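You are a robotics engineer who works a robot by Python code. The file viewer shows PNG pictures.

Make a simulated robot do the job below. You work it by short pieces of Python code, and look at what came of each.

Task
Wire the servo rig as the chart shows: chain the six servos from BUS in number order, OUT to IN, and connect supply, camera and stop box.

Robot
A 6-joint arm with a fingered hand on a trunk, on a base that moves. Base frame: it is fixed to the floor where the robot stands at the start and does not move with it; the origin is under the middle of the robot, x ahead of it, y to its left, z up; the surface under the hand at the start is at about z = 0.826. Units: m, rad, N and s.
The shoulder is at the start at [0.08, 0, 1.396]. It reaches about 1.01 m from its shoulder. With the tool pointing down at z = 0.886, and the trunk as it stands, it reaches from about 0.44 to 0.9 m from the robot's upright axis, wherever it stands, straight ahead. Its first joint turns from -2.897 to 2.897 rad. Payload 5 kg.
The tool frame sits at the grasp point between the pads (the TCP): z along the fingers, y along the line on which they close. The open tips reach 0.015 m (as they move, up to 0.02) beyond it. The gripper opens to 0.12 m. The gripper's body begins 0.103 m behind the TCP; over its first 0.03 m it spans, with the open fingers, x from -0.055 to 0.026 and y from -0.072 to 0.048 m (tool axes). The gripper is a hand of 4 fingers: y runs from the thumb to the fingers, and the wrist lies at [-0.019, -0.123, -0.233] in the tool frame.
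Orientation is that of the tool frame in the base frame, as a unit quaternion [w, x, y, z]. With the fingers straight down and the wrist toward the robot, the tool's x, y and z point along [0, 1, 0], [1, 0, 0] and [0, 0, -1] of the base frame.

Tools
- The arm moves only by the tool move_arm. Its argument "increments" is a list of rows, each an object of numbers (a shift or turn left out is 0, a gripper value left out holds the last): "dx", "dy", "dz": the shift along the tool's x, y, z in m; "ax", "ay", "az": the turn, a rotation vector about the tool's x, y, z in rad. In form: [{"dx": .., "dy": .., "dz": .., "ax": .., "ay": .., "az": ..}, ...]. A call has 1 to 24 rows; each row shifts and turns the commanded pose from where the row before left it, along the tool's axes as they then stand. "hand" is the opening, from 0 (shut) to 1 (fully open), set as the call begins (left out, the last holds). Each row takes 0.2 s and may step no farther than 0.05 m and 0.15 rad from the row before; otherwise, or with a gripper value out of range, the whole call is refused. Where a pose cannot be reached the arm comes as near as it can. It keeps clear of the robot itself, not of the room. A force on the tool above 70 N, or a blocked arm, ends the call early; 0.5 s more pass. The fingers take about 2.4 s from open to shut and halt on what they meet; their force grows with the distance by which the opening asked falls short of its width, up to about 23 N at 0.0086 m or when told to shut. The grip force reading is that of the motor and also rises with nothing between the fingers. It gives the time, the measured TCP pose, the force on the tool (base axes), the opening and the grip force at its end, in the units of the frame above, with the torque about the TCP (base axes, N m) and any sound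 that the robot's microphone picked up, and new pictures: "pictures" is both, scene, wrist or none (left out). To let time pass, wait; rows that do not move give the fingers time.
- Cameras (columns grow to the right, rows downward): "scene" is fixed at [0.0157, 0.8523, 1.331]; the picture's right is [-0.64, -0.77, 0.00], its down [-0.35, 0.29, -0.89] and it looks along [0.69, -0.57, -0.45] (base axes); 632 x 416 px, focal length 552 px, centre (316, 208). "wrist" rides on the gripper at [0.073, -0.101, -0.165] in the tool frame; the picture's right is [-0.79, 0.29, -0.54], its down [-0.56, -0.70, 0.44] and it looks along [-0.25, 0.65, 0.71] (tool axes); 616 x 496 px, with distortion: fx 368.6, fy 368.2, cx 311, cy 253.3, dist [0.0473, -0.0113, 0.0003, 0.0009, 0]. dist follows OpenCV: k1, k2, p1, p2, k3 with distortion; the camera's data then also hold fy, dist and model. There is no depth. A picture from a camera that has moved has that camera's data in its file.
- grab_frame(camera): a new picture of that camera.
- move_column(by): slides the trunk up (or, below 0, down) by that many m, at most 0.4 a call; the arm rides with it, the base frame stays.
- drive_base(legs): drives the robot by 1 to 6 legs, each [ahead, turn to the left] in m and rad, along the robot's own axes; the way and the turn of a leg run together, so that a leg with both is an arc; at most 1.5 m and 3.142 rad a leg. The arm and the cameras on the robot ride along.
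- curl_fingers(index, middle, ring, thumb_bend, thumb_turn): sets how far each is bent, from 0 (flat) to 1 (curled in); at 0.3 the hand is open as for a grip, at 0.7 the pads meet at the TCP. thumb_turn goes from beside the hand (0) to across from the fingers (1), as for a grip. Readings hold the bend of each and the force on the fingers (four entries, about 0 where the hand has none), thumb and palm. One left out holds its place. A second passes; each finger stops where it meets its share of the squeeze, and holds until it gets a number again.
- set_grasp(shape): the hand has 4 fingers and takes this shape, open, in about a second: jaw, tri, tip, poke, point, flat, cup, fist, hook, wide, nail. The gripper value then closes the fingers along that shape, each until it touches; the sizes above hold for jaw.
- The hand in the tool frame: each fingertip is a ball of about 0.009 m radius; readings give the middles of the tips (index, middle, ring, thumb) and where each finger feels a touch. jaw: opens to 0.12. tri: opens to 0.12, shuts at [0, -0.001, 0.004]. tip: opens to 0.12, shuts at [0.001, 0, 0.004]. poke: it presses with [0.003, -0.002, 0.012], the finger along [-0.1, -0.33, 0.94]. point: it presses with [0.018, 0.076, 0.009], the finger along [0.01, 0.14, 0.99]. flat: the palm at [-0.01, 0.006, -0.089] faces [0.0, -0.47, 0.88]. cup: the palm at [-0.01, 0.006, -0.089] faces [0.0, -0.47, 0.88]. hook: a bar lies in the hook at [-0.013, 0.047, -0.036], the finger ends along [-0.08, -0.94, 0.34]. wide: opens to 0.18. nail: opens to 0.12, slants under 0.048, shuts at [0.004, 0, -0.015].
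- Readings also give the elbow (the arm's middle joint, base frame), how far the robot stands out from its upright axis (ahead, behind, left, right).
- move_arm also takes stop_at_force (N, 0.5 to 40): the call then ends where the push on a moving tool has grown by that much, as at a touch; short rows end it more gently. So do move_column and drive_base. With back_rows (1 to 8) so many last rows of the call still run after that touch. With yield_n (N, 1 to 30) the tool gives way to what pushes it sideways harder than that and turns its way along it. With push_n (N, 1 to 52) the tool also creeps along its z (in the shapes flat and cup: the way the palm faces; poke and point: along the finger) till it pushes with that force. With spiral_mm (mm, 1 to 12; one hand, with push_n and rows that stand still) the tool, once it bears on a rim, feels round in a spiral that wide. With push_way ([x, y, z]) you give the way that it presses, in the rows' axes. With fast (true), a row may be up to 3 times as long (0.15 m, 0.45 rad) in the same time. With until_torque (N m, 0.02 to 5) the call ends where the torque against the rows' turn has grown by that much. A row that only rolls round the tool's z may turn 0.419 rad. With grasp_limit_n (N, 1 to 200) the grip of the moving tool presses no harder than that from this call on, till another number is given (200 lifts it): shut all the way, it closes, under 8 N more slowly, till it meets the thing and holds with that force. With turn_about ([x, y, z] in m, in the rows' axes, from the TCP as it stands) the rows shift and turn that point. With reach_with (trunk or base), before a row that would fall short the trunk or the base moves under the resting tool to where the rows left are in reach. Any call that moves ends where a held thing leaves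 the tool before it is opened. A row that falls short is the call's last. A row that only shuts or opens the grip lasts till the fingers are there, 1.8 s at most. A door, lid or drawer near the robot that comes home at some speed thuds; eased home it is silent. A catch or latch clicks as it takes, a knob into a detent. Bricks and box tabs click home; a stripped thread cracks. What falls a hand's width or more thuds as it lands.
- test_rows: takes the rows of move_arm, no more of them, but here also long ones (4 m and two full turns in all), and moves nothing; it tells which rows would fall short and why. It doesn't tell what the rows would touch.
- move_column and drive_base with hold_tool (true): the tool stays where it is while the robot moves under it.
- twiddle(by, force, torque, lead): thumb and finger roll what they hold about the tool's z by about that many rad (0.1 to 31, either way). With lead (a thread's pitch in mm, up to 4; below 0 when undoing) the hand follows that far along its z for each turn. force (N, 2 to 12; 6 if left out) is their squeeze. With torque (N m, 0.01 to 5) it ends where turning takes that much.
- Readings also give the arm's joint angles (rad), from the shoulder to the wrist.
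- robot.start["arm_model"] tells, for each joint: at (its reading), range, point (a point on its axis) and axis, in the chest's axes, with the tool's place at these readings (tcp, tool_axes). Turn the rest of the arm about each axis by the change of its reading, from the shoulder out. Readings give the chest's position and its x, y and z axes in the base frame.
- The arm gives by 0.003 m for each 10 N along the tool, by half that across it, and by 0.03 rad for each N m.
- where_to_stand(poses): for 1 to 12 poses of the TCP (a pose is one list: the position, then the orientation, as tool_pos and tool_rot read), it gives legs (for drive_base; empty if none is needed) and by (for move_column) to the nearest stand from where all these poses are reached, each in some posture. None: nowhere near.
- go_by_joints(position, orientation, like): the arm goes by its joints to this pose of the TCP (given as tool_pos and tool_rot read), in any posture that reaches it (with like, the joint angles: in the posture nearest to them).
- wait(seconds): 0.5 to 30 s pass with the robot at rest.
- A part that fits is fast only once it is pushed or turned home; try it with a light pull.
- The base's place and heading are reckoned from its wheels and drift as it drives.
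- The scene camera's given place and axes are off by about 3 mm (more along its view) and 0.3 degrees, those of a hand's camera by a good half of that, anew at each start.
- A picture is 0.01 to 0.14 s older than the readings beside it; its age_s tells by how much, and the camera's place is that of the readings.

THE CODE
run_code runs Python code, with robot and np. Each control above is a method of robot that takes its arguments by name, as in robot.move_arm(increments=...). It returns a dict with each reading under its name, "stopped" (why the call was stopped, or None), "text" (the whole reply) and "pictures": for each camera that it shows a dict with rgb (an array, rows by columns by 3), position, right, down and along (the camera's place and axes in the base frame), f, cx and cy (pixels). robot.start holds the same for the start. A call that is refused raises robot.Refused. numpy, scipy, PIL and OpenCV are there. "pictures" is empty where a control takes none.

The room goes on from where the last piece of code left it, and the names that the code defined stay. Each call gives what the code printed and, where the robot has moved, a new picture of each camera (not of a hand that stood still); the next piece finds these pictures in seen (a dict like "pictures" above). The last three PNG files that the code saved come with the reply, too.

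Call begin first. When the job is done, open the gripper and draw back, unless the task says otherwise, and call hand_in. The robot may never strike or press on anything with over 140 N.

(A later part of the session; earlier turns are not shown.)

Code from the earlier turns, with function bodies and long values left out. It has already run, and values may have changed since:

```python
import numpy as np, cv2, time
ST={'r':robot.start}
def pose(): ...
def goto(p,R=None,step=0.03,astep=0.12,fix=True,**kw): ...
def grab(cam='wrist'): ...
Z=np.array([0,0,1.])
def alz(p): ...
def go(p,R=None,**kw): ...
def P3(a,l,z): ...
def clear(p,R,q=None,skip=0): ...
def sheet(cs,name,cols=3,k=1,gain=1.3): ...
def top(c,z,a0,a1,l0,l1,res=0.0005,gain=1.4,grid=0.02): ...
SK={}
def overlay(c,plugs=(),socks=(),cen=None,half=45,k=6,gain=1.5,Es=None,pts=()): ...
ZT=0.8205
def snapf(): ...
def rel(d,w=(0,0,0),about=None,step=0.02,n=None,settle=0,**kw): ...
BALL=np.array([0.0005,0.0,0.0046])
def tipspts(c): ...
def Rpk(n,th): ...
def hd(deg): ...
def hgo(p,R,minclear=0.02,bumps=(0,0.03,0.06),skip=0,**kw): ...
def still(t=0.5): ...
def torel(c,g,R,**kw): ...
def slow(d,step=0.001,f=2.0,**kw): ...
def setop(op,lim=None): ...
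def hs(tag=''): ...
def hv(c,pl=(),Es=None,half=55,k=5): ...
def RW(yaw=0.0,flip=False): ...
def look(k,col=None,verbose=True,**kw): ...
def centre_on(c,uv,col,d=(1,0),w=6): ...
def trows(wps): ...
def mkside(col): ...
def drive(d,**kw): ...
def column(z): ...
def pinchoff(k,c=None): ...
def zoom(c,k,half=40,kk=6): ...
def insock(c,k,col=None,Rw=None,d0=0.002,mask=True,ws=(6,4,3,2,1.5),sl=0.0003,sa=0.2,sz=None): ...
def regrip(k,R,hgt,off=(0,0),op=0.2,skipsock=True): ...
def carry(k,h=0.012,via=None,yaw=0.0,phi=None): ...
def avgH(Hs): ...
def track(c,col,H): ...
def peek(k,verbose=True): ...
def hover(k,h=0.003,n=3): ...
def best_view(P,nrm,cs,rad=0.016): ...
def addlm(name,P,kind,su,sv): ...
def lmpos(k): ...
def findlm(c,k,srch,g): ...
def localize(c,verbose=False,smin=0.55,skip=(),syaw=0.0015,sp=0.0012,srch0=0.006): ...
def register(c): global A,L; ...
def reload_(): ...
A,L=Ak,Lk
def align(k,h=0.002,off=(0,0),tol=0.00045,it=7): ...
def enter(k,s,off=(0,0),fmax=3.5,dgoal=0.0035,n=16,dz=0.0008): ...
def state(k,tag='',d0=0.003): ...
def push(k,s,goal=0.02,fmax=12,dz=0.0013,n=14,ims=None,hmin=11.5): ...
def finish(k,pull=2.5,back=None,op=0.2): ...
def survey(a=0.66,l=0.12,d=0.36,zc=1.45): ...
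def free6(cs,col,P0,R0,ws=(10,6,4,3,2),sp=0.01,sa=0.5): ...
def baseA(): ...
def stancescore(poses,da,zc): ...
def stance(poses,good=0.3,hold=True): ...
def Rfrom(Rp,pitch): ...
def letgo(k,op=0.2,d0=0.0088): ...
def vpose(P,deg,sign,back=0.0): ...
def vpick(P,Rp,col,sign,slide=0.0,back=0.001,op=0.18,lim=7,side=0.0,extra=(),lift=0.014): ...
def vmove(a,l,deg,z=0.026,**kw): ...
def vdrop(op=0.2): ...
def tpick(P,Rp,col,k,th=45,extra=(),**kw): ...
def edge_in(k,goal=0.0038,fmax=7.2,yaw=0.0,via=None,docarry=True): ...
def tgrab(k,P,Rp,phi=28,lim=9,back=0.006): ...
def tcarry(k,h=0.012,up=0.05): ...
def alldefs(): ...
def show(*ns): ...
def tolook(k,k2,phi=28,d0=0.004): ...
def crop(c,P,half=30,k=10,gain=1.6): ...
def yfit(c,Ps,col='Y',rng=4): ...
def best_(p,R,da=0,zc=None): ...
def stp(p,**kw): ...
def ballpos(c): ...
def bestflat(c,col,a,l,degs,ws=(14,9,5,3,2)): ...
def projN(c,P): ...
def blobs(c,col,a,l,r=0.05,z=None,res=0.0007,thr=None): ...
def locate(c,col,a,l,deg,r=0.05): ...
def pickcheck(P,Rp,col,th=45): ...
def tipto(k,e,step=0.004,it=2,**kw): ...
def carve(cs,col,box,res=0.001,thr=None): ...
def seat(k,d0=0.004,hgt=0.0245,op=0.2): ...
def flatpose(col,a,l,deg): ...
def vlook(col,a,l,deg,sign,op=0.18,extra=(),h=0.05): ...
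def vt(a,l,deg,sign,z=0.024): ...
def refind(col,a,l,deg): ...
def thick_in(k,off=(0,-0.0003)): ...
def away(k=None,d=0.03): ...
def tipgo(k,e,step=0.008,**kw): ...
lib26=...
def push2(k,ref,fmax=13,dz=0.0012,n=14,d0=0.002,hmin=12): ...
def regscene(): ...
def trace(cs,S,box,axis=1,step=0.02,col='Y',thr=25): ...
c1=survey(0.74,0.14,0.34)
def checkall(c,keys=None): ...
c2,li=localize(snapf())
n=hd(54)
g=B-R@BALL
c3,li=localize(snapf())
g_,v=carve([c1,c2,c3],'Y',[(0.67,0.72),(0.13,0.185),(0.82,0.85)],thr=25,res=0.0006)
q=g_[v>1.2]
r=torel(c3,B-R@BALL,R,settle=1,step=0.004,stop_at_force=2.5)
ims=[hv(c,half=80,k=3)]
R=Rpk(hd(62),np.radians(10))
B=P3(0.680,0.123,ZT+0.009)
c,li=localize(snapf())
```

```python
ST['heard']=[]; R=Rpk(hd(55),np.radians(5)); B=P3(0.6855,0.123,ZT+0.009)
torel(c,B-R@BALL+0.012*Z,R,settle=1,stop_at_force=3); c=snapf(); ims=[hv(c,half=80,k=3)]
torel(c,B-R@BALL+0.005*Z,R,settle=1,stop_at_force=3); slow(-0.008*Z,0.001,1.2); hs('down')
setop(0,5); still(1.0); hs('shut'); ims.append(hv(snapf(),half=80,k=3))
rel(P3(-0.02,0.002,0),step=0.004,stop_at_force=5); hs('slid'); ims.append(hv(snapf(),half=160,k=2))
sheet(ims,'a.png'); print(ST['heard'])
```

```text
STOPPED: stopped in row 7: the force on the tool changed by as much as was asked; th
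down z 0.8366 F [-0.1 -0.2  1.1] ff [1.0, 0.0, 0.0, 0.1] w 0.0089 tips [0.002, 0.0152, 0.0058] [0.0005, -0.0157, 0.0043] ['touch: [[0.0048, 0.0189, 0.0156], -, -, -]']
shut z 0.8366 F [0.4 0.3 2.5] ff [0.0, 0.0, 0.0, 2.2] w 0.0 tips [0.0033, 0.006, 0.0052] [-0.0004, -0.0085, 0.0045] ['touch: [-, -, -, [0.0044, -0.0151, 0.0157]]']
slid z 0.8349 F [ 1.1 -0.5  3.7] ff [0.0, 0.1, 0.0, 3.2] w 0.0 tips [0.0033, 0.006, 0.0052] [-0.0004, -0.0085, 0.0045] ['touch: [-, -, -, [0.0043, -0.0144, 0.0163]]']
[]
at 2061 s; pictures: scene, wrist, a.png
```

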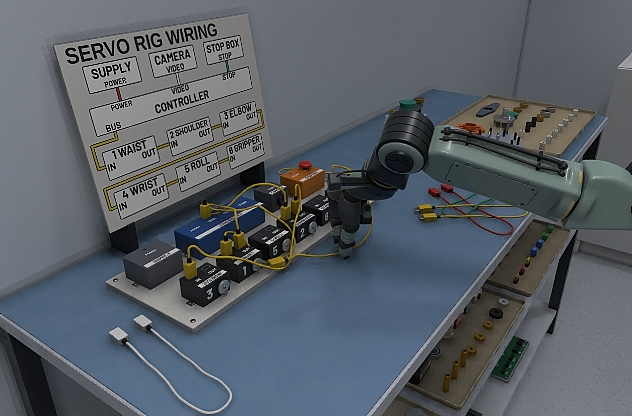

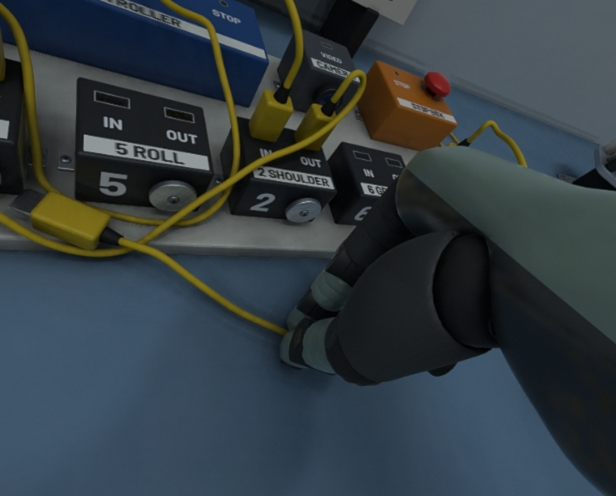

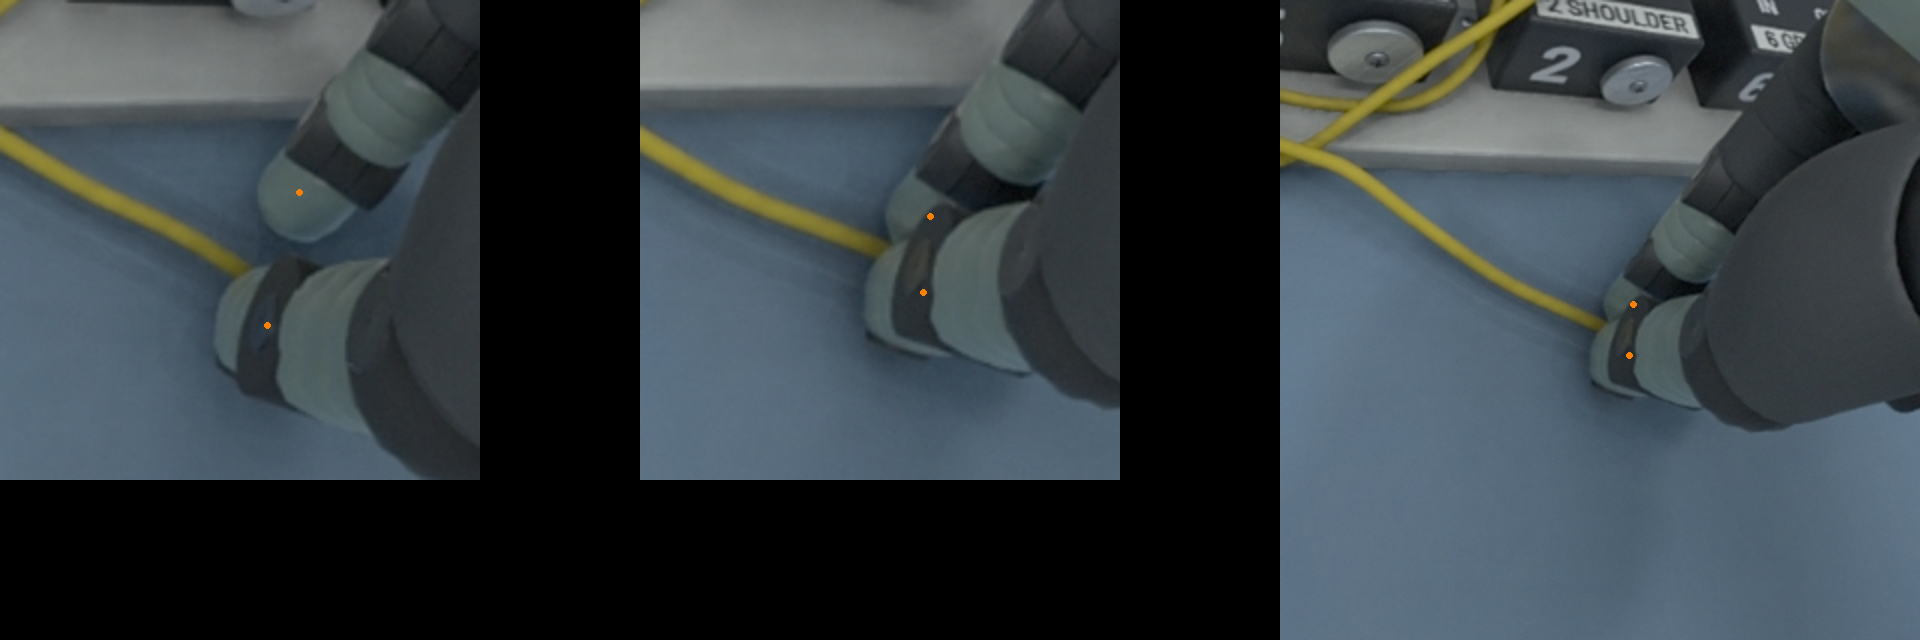

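```python
rel(0.012*Z,step=0.003); still(); ims=[hv(snapf(),half=120,k=2)]
rel(0.02*Z,step=0.004); still(); ims.append(hv(snapf(),half=120,k=2)); ims.append(crop(grab('scene'),P3(0.70,0.17,0.84),60,4)); sheet(ims,'a.png')
```

```text
at 2065 s; pictures: scene, wrist, a.png
```

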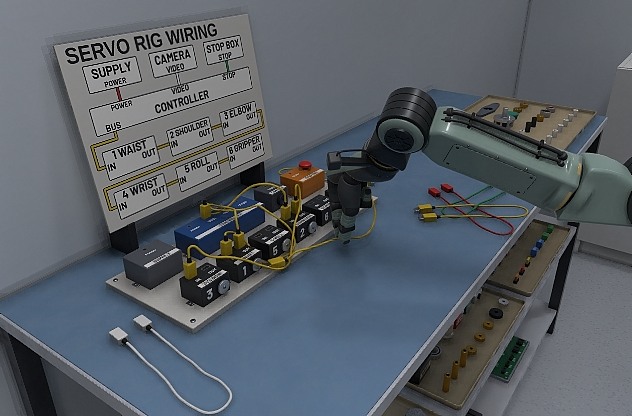

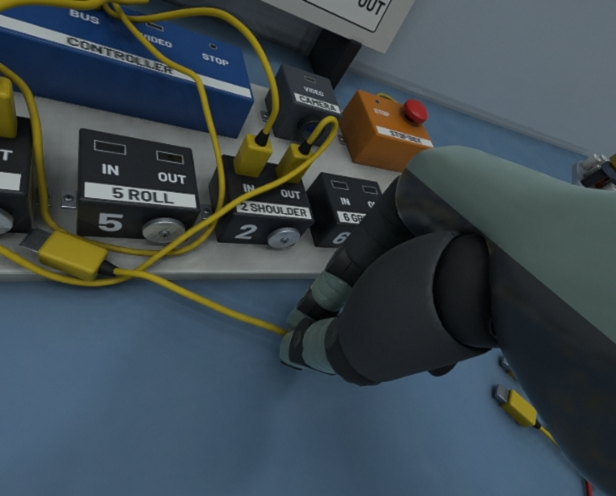

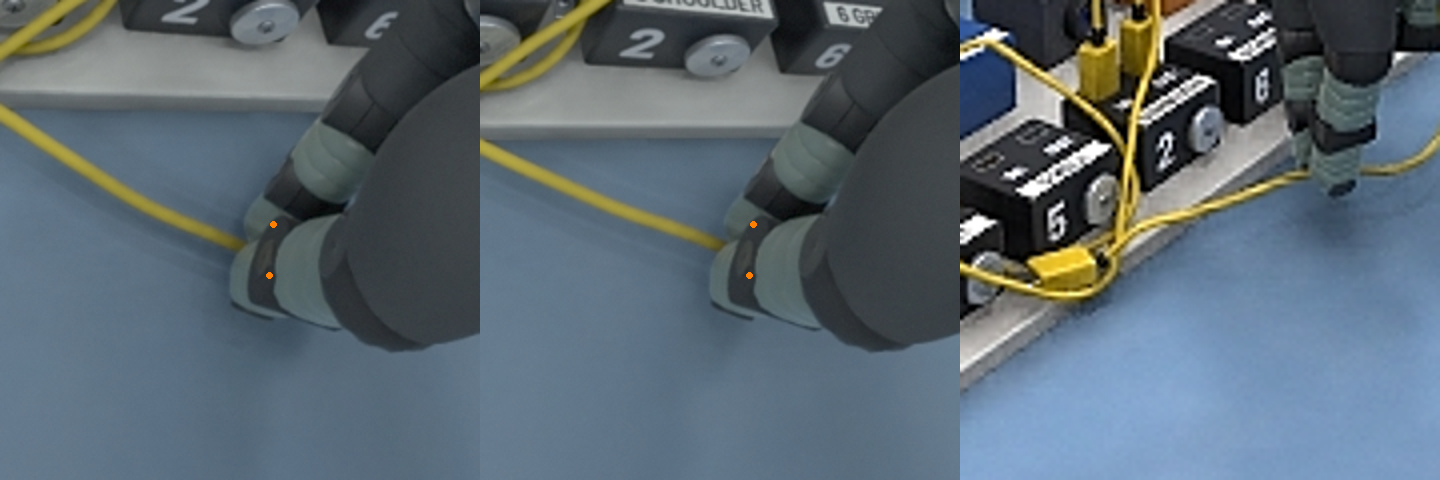

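```python
hgo(P3(0.675,0.135,0.925),Rpk(hd(60),np.radians(20)),step=0.006,astep=0.05,bumps=(0,)); still(); ims=[crop(grab('scene'),P3(0.70,0.17,0.87),75,3)]
hgo(P3(0.645,0.12,0.935),Rpk(hd(100),np.radians(20)),step=0.006,astep=0.06,bumps=(0,)); still(); ims.append(crop(grab('scene'),P3(0.68,0.17,0.87),75,3)); sheet(ims,'a.png'); print(ST['heard'])
```

```text
[]
at 2073 s; pictures: scene, wrist, a.png
```

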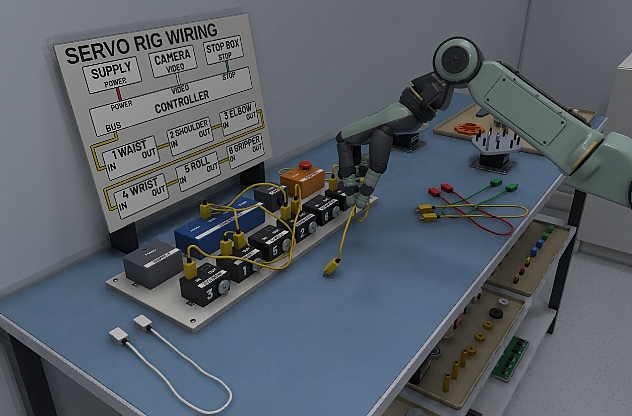

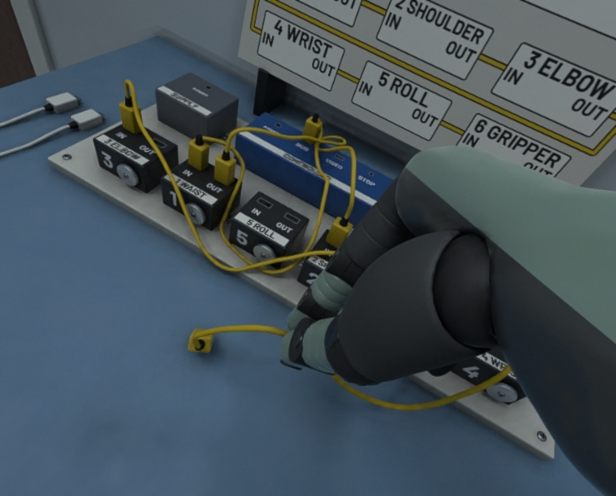

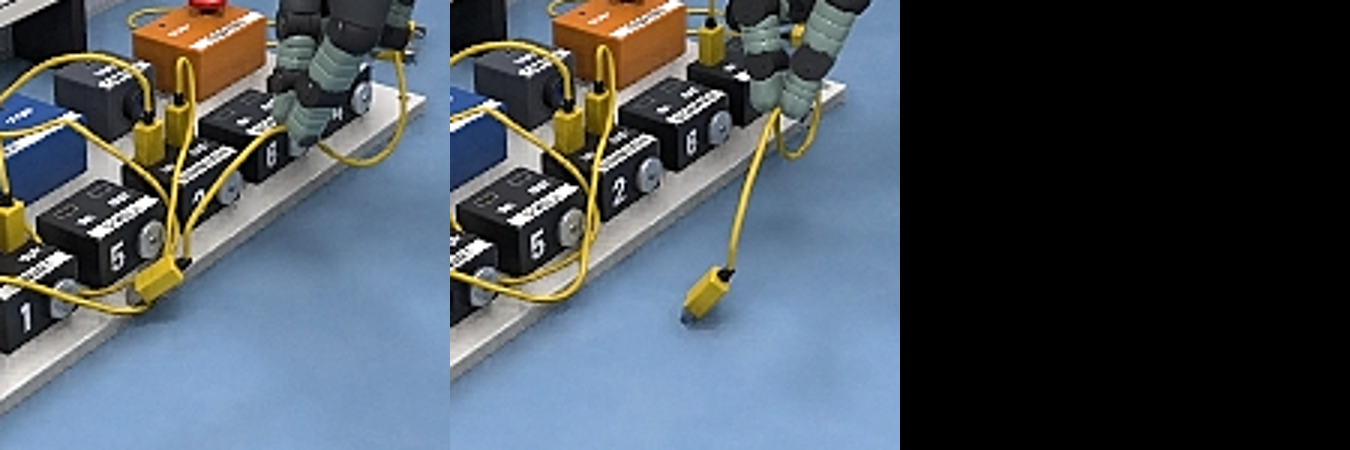

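```python
hgo(P3(0.63,0.085,0.89),Rpk(hd(95),np.radians(10)),step=0.006,astep=0.05,bumps=(0,))
hgo(P3(0.63,0.055,0.842),Rpk(hd(92),np.radians(5)),step=0.006,astep=0.05,bumps=(0,),minclear=0.004); still()
setop(0.18); still(); rel(0.05*Z,step=0.01); still(); c=snapf()
print(blobs(c,'Y',0.63,0.19,0.06)); P,Rp,info=locate(c,'Y',0.63,0.19,100,r=0.06); P2,Rp2,i2=locate(c,'Ys',0.63,0.19,100,r=0.06)
sheet([overlay(c,[(P,Rp,'Y')],half=50,k=5),overlay(c,[(P2,Rp2,'Ys')],half=50,k=5)],'a.png'); pickcheck(P,Rp,'Y')
```

```text
[(array([0.6395, 0.1758]), np.float64(51.38746390993952), 220.98999999999998)]
found A 0.6393 L 0.1752 z 0.8261 deg 52.1 71 0.22 1.0
found A 0.6376 L 0.1739 z 0.8283 deg 60.1 56 0.59 0.58
clear 0.0305 (0, 6) 0.0419 (0, 2) reach [0.18, 0.01, -0.2]
at 2082 s; pictures: scene, wrist, a.png
```

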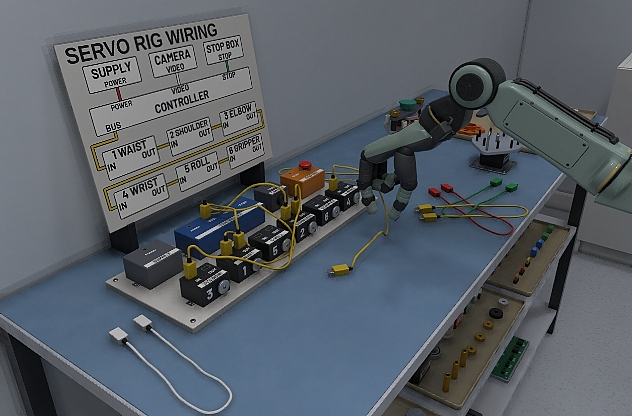

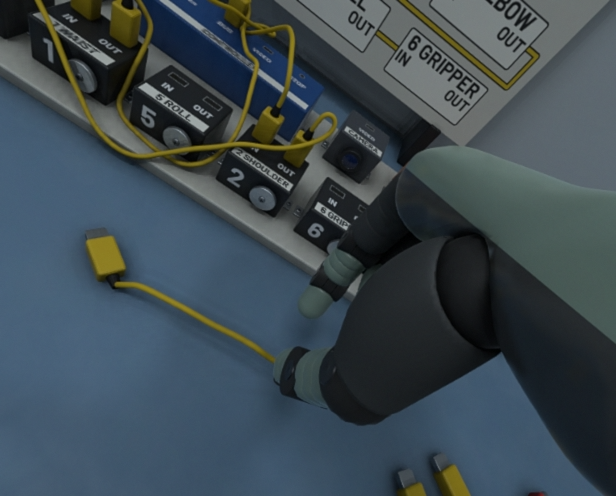

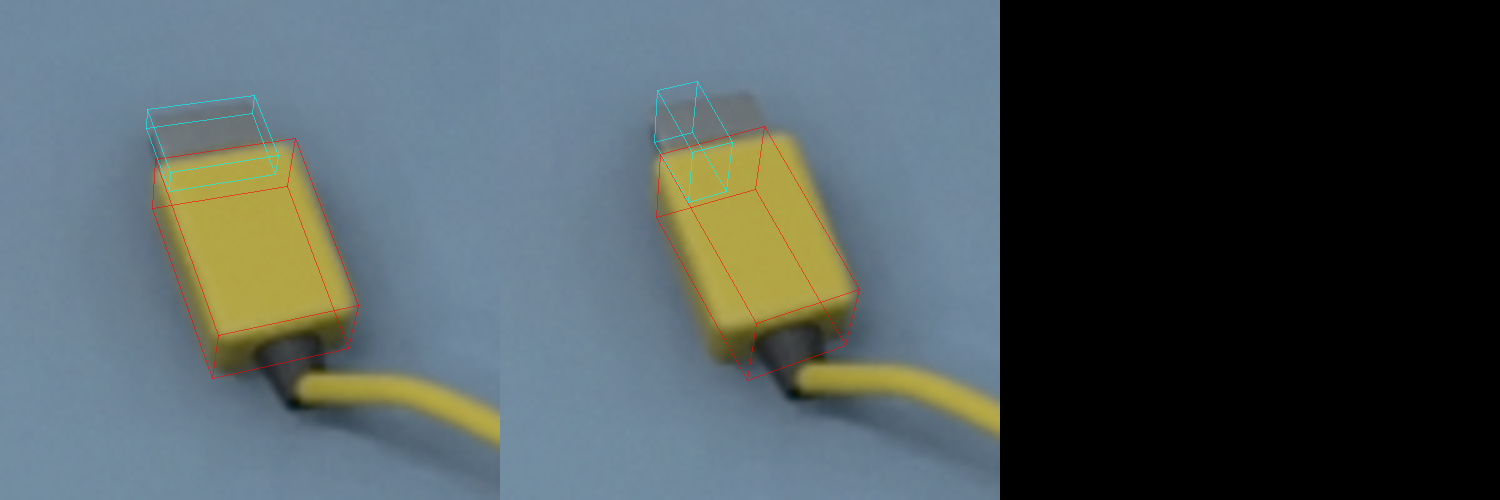

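```python
k='5IN'; ST['centred']=False; ST['heard']=[]
rel(0.03*Z,step=0.012); drive(-0.02-baseA()); still(); c=snapf(); register(c); P,Rp,info=locate(c,'Y',0.639,0.175,52)
ims=tpick(P,Rp,'Y',k)
carry(k,h=0.016); o=look(k,sp=0.1); hs('over'); sheet(ims+[o['im']],'a.png'); crop(grab('scene'),SK['5OUT'][1]+0.02*Z,100,4).save('b.png'); print(ST['heard'])
```

```text
base [-0.0201, -0.0013, 0.273]
loc [-0.9 -0.3  0.1] rot [ 0.3  0.2 -2. ] sd [0.32 0.25 0.31] n 26 med err 0.10 max 0.48
found A 0.6386 L 0.1732 z 0.8262 deg 52.0 54 0.12 1.0
stance: now 0.11 -> 0.29  drive -0.101 chest 1.38
base [-0.1177, -0.0327, 0.277]
chest z 1.3814 [-0.017, 0.335, 0.0, 1.78, 0.077, -1.463, 0.035]
pre A 0.6379 L 0.1749 z 0.8262 deg 52.1 66 0.12 1.0
STOPPED: stopped in row 9: the force on the tool changed by as much as was asked; th
press z 0.8347 F [0.1 0.  2.4] ff [1.0, 0.0, 0.0, 1.5] w 0.0216 tips [0.0026, 0.0199, 0.0053] [0.0, -0.021, 0.0034] ['touch: [[-0.0052, 0.0209, 0.0152], -, -, [-0.0068, -0.0222, 0.0141]]']
held z 0.8560 F [ 0.  -0.1 -0.1] ff [5.1, 0.0, 0.0, 5.2] w 0.0058 tips [0.0021, 0.0142, 0.0063] [-0.0001, -0.0173, 0.0047] ['touch: [[0.0012, 0.0065, 0.0064], -, -, [-0.0004, -0.0085, 0.0046]]']
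in hand: centre [ 1.3 -0.6 14.7] pitch 46.0 w [-0.079 -0.995  0.063] pinch at(n,w,t) [-7.6  0.   5.5] n=36 med 0.09 inl 1.00
loc [ 1.6 -1.6  0.2] rot [ 0.1 -0.2 -0.5] sd [0.13 0.08 0.11] n 23 med err 0.07 max 0.34
5IN tip-socket (A,L,Z) [-0.41  0.12 15.41] tilt [-2.1  1.6  0.8] | socks 18 sd [0.13 0.08 0.1 ] | in hand: centre [ 1.2 -0.9 13.9] pitch 44.8 w [-0.116 -0.992  0.046] pinch at(n,w,t) [-6.8 -0.   5.1] n=39 med 0.08 inl 1.00
over z 0.9145 F [ 0.  -0.  -0.2] ff [5.4, 0.0, 0.0, 5.3] w 0.0057 tips [0.0021, 0.0142, 0.0063] [-0.0013, -0.0174, 0.0042] ['touch: [[0.0015, 0.0062, 0.0059], -, -, [-0.0004, -0.0088, 0.005]]']
[]
at 2118 s; pictures: scene, wrist, a.png, b.png
```

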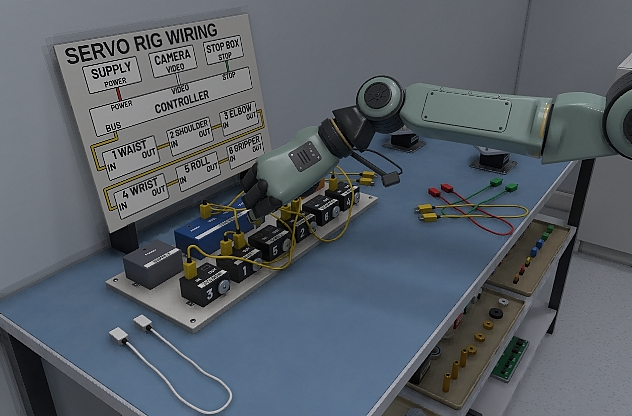

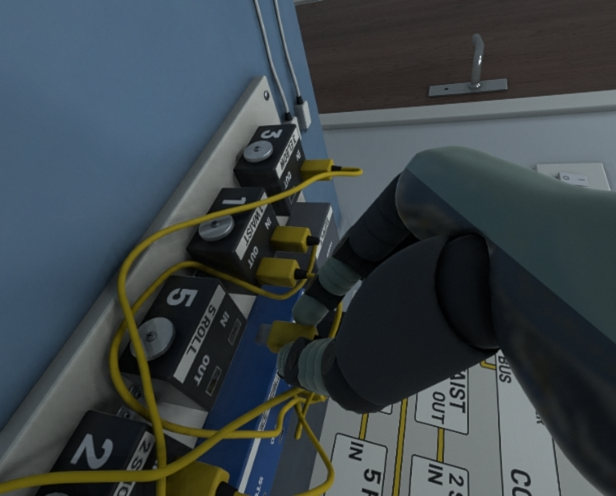

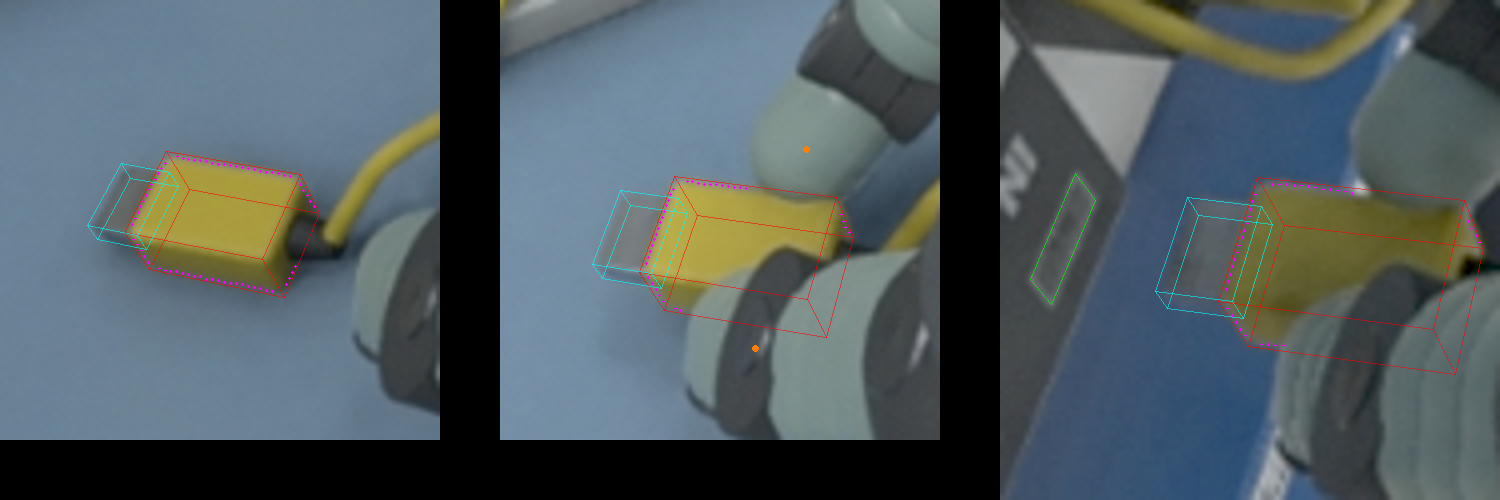

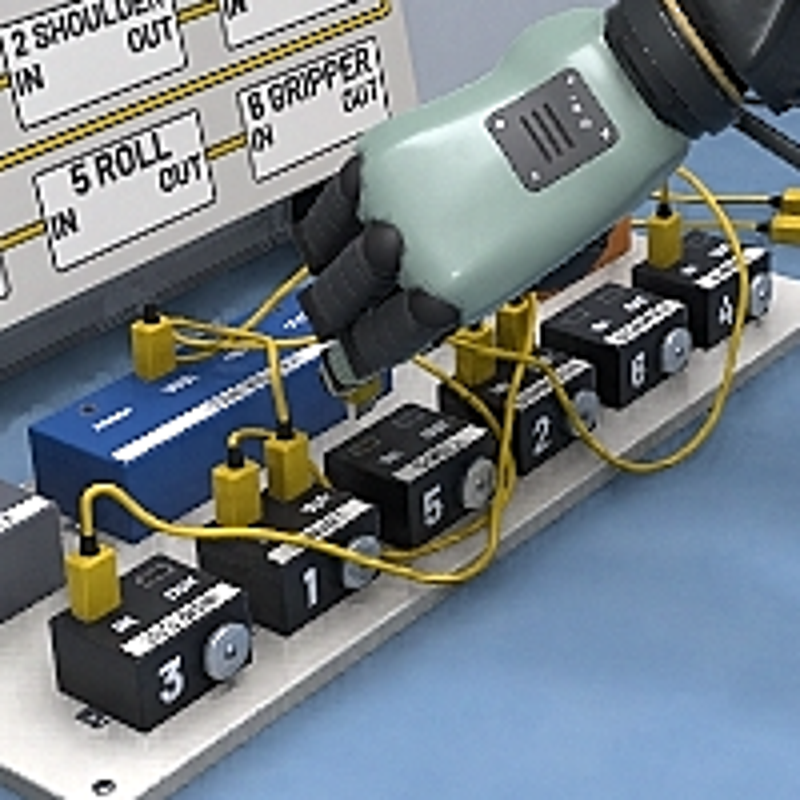

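```python
st,ims=edge_in(k,docarry=False); print(st,ST['heard'])
if st=='standing':
    away(); still(); ims.append(crop(grab('scene'),SK[k][1]+0.02*Z,60,4))
    go(np.r_[pose()[0][:2],0.97]); drive(0.05-baseA(),hold_tool=True); column(1.42)
    ST['centred']=True; P,Rp,info,im=tolook('5IN','3OUT',phi=19); sheet([im,crop(grab('scene'),SK[k][1]+0.02*Z,64,5)],'b.png')
sheet(ims,'a.png')
```

```text
5IN tip-socket (A,L,Z) [-0.11 -0.12  2.95] tilt [-0.2  0.3  0.3] | socks 18 sd [0.12 0.08 0.09] | in hand: centre [ 1.2 -0.9 13.8] pitch 44.5 w [-0.119 -0.992  0.044] pinch at(n,w,t) [-6.7 -0.   5.1] n=39 med 0.11 inl 0.97
enter: in steps 10 tip [ 0.1 -0.1 -2.3] F [-0.2  0.2  4.2]
no snap [(2.4, 5.5), (2.4, 5.2), (2.4, 6.7), (2.3, 8.7), (2.4, 8.0), (2.4, 7.5), (2.4, 7.7), (2.4, 7.6), (2.5, 7.2)]   pinch [-5.1 -0.2 24.6] on plug [-5.2 -0.4  5.1] F [-1.6  1.2  7.2] ff 10.1 depth 2.5 lean 0 0 yaw 6 n=34
shallow []
at 2153 s; pictures: scene, wrist, a.png
```

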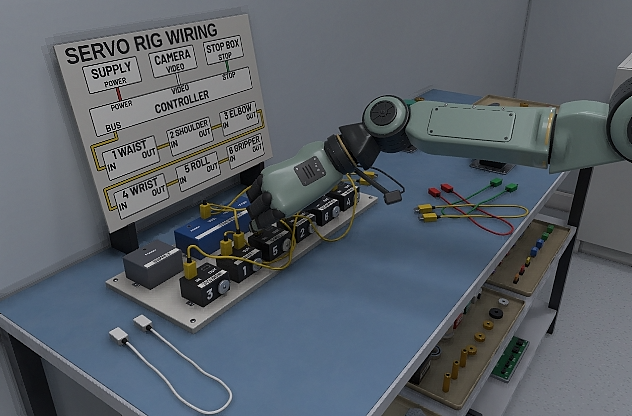

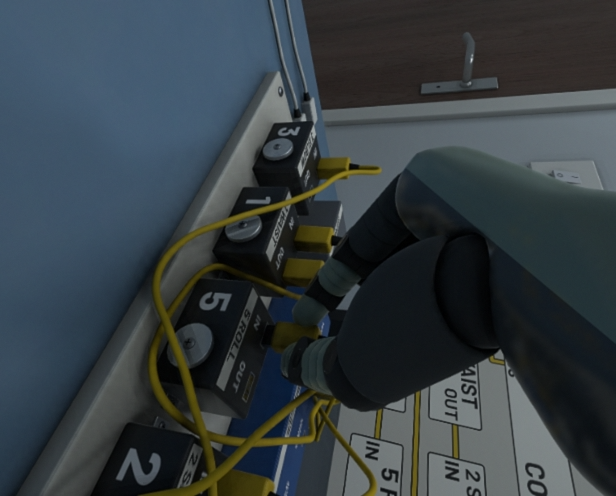

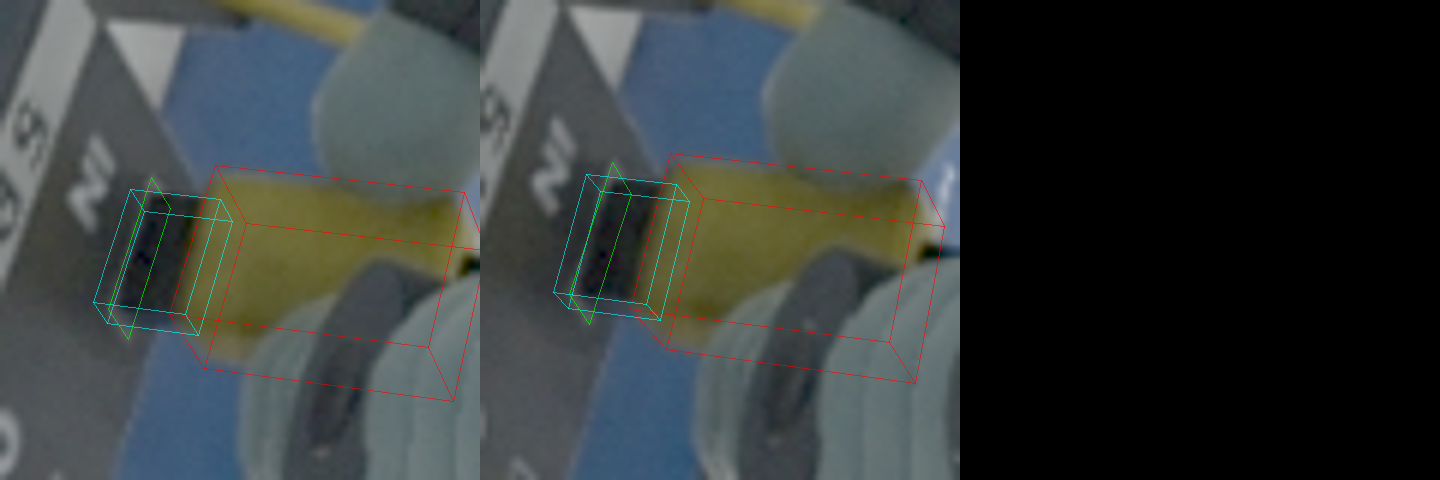

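```python
lib26+='''
def unjam(k,s=None,goal=0.0038,fmax=7.2,gain=0.8):
    s=s or state(k,d0=0.0024); yaw=s['x'][5]
    for i in range(6):
        F=still()
        if F[2]<1.5: break
        rel(np.r_[np.clip(F[:2]*0.0003,-0.001,0.001),np.clip((F[2]-0.7)*0.0004,0.0005,0.003)],n=2)
    c,li=localize(snapf(),skip=(k,)); rel(np.zeros(3),-Z*yaw*gain,about=pose()[0]+(SK[k][1]-c['tool'][0]),n=3,settle=1)
    s=state(k,d0=0.002); print(*ST['log']); return push(k,s,goal=goal,fmax=fmax,dz=0.0009,n=10)
'''
exec(lib26)
s=unjam(k); sheet(s['ims'][-3:],'a.png')
```

```text
pinch [-5.3  0.6 25.8] on plug [-6.2 -0.4  5.1] F [0.3 0.4 0.6] ff 6.0 depth 2.4 lean 0 1 yaw 1 n=37
no snap [(2.3, 0.4), (2.6, 2.8), (2.6, 4.9), (2.6, 5.3), (2.8, 6.3), (3.0, 6.3), (3.5, 7.2), (3.5, 7.1), (3.7, 7.7), (4.0, 8.4)]   pinch [-4.5 -0.1 22.7] on plug [-4.7 -0.4  4.2] F [-2.   2.5  8.4] ff 11.1 depth 4.0 lean 0 0 yaw 3 n=30
at 2177 s; pictures: scene, wrist, a.png
```

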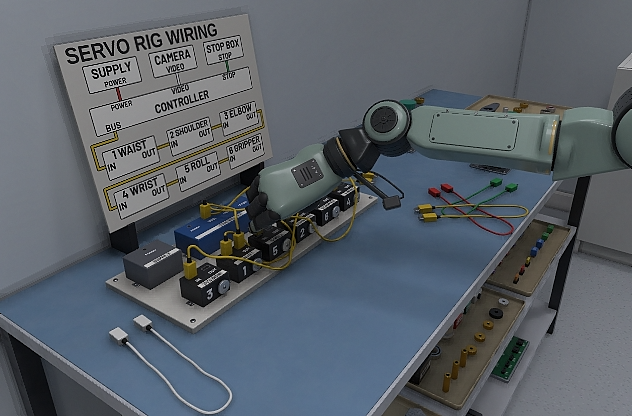

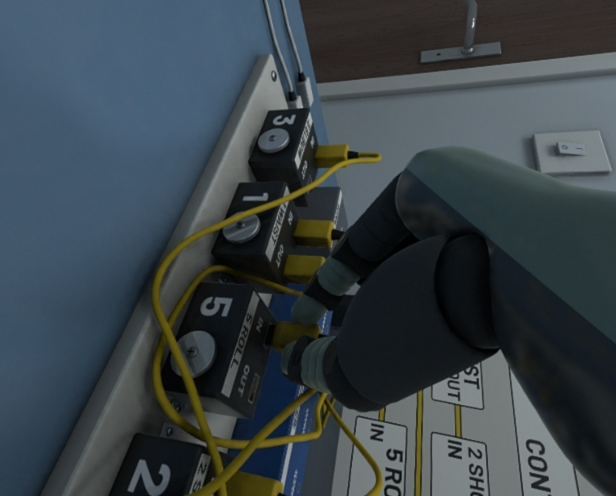

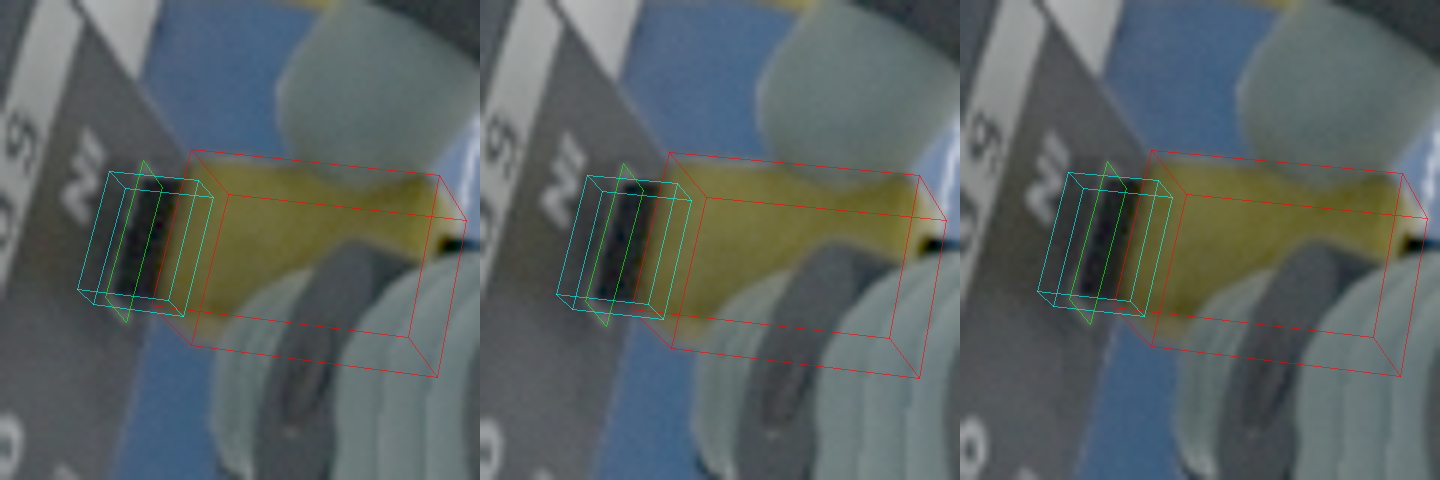

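```python
im,info=letgo(k,op=0.19,d0=0.004); ims=[im]
assert info['x'][0]>0.003 and info['n']>20
away(); still(); ims.append(crop(grab('scene'),SK[k][1]+0.02*Z,60,4))
go(np.r_[pose()[0][:2],0.97]); drive(0.05-baseA(),hold_tool=True); column(1.42)
ST['centred']=True; P,Rp,info,im=tolook('5IN','3OUT',phi=19); sheet([im,crop(grab('scene'),SK[k][1]+0.02*Z,64,5)],'b.png')
sheet(ims,'a.png')
```

```text
released: depth 3.9 off [ 0. -0.] top leans (A,L) -1.8 0.5 yaw 2.1 sd [0.9 2.2 1.8] n=49 med 0.06 F [ 0.1 -0.1 -0. ]
base [0.0497, 0.0137, 0.287]
chest z 1.4174 [-0.284, 0.175, 0.0, 1.864, 0.349, -1.086, -1.349]
loc [-0.2 -2.8  0.2] rot [-1.6  1.2 -1.5] sd [0.11 0.09 0.11] n 24 med err 0.12 max 0.25
depth 4.8 off [ 0.1 -0.1] top leans (A,L) -0.3 1.2 yaw 4.2 sd [0.9 0.6 0.9] n=58 med 0.09 24
at 2200 s; pictures: scene, wrist, b.png, a.png
```

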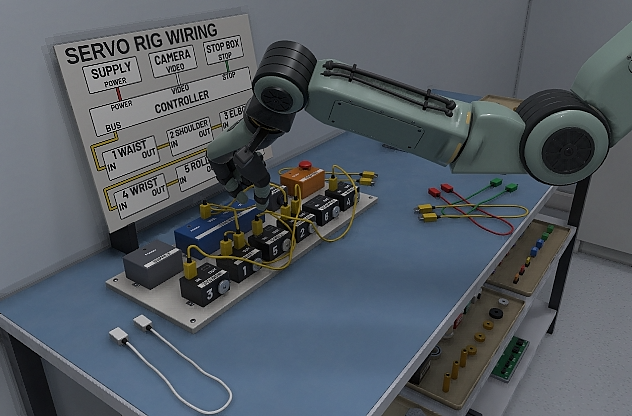

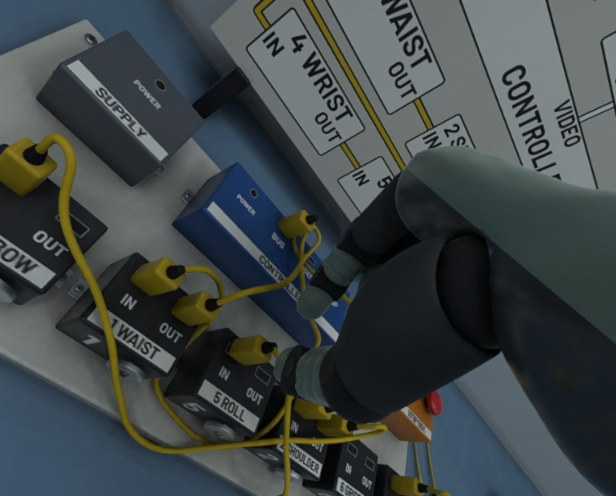

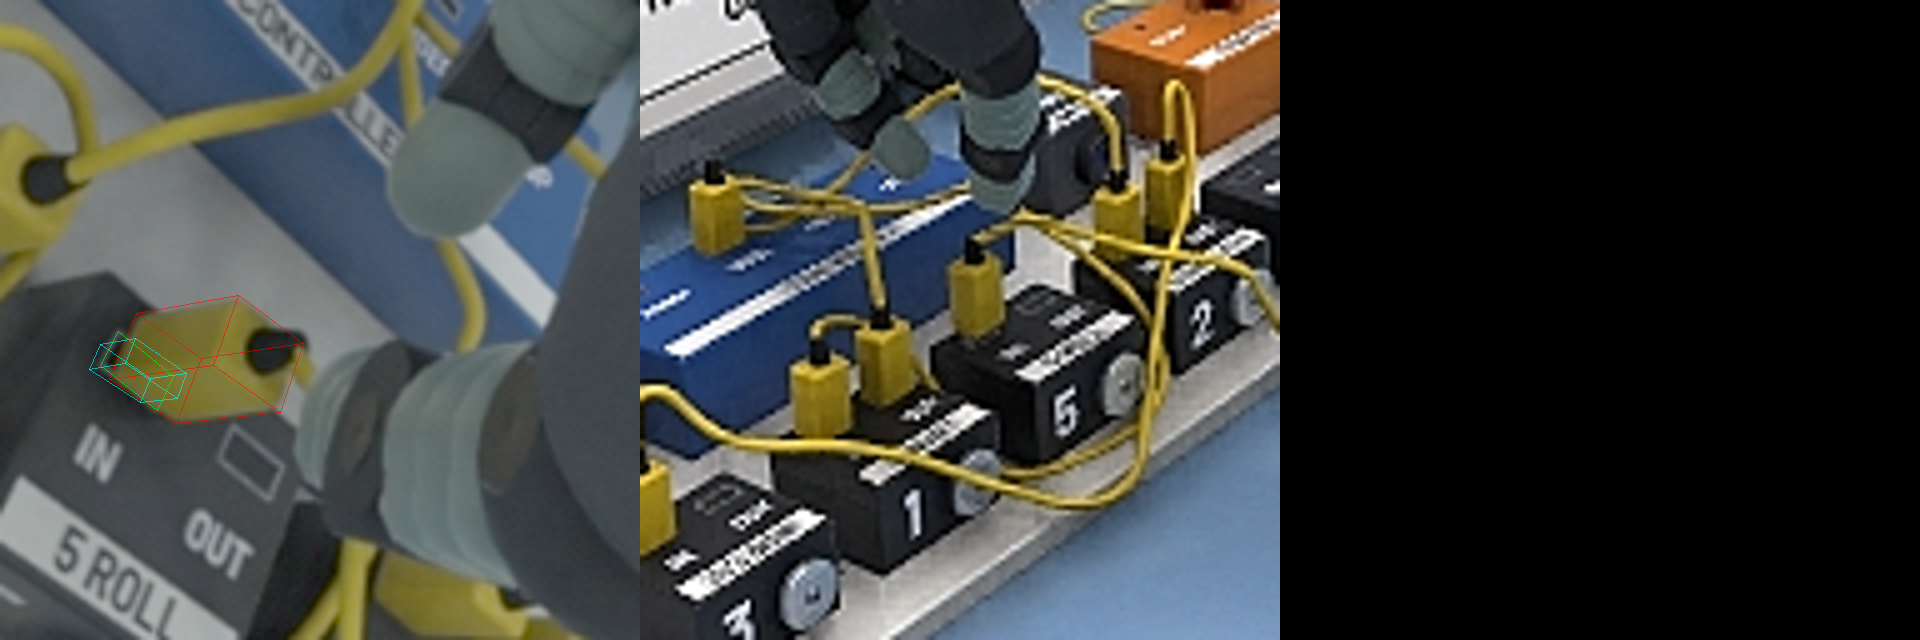

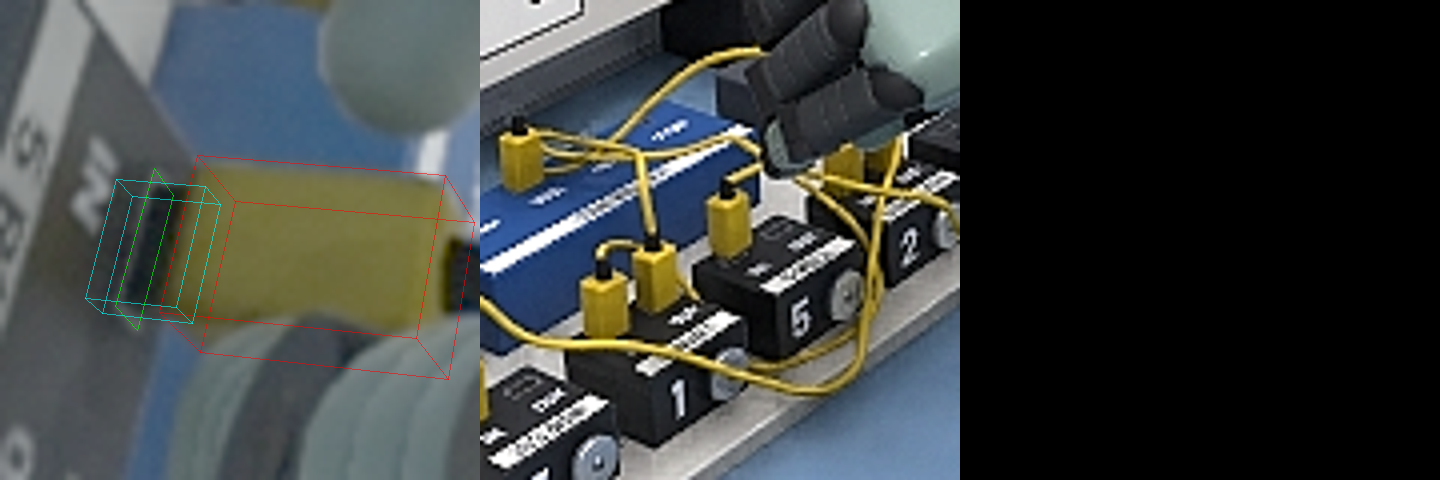

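```python
im=tgrab('5IN',P,Rp,phi=19); k='3OUT'; ST['Rw']=RW(np.radians(-90)); ims=[]; ST['heard']=[]
for e in ((0.005,-0.122,0.060),(0.024,-0.07,0.062),(0.026,-0.035,0.052),(0.026,-0.014,0.036),(0.024,-0.002,0.016),(0.010,0,0.012),(0.0,0,0.011)):
    F=tipgo(k,e,step=0.006,stop_at_force=2.5)
    if np.linalg.norm(F)>1.3 or ST['heard']: break
register(snapf()); o=look(k,sp=0.1); sheet([im,o['im']],'a.png'); crop(grab('scene'),SK['5OUT'][1]+0.03*Z,110,4).save('b.png')
```

```text
regrip off [-0.3 -0.2  0.2] 20
out z 0.9065 F [ 0.2  0.5 -0.4] ff [9.7, 0.1, 0.0, 9.6] w 0.0056 tips [0.0015, 0.0118, 0.0053] [-0.0011, -0.0144, 0.0044] ['touch: [[0.0021, 0.0066, 0.0051], -, -, [0.0009, -0.0062, 0.0032]]']
in hand: centre [ 1.5 -0.1 11. ] pitch 73.0 w [-0.055 -0.998  0.014] pinch at(n,w,t) [-6.3  0.   1.4] n=42 med 0.11 inl 1.00
at (0.005, -0.122, 0.06) F [ 0.1 -0.4 -0.2] []
at (0.024, -0.07, 0.062) F [-0.4  0.2 -0.4] []
at (0.026, -0.035, 0.052) F [-0.2  0.1 -0. ] []
at (0.026, -0.014, 0.036) F [ 0.3 -0.3 -0.1] []
at (0.024, -0.002, 0.016) F [ 0.1 -0.1  0. ] []
at (0.01, 0, 0.012) F [ 0.3 -0.1 -0.1] []
at (0.0, 0, 0.011) F [-0.   0.1 -0.5] []
loc [ 0.8 -0.8 -1. ] rot [-0.7 -0.  -1.2] sd [0.1  0.09 0.16] n 17 med err 0.06 max 0.28
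3OUT tip-socket (A,L,Z) [ 0.33 -0.45 10.67] tilt [ 0.1  1.6 -1.6] | socks 17 sd [0.1  0.09 0.16] | in hand: centre [ 1.4 -0.2 11. ] pitch 72.8 w [-0.031 -0.999 -0.021] pinch at(n,w,t) [-6.4  0.   1.5] n=32 med 0.11 inl 1.00
at 2226 s; pictures: scene, wrist, a.png, b.png
```

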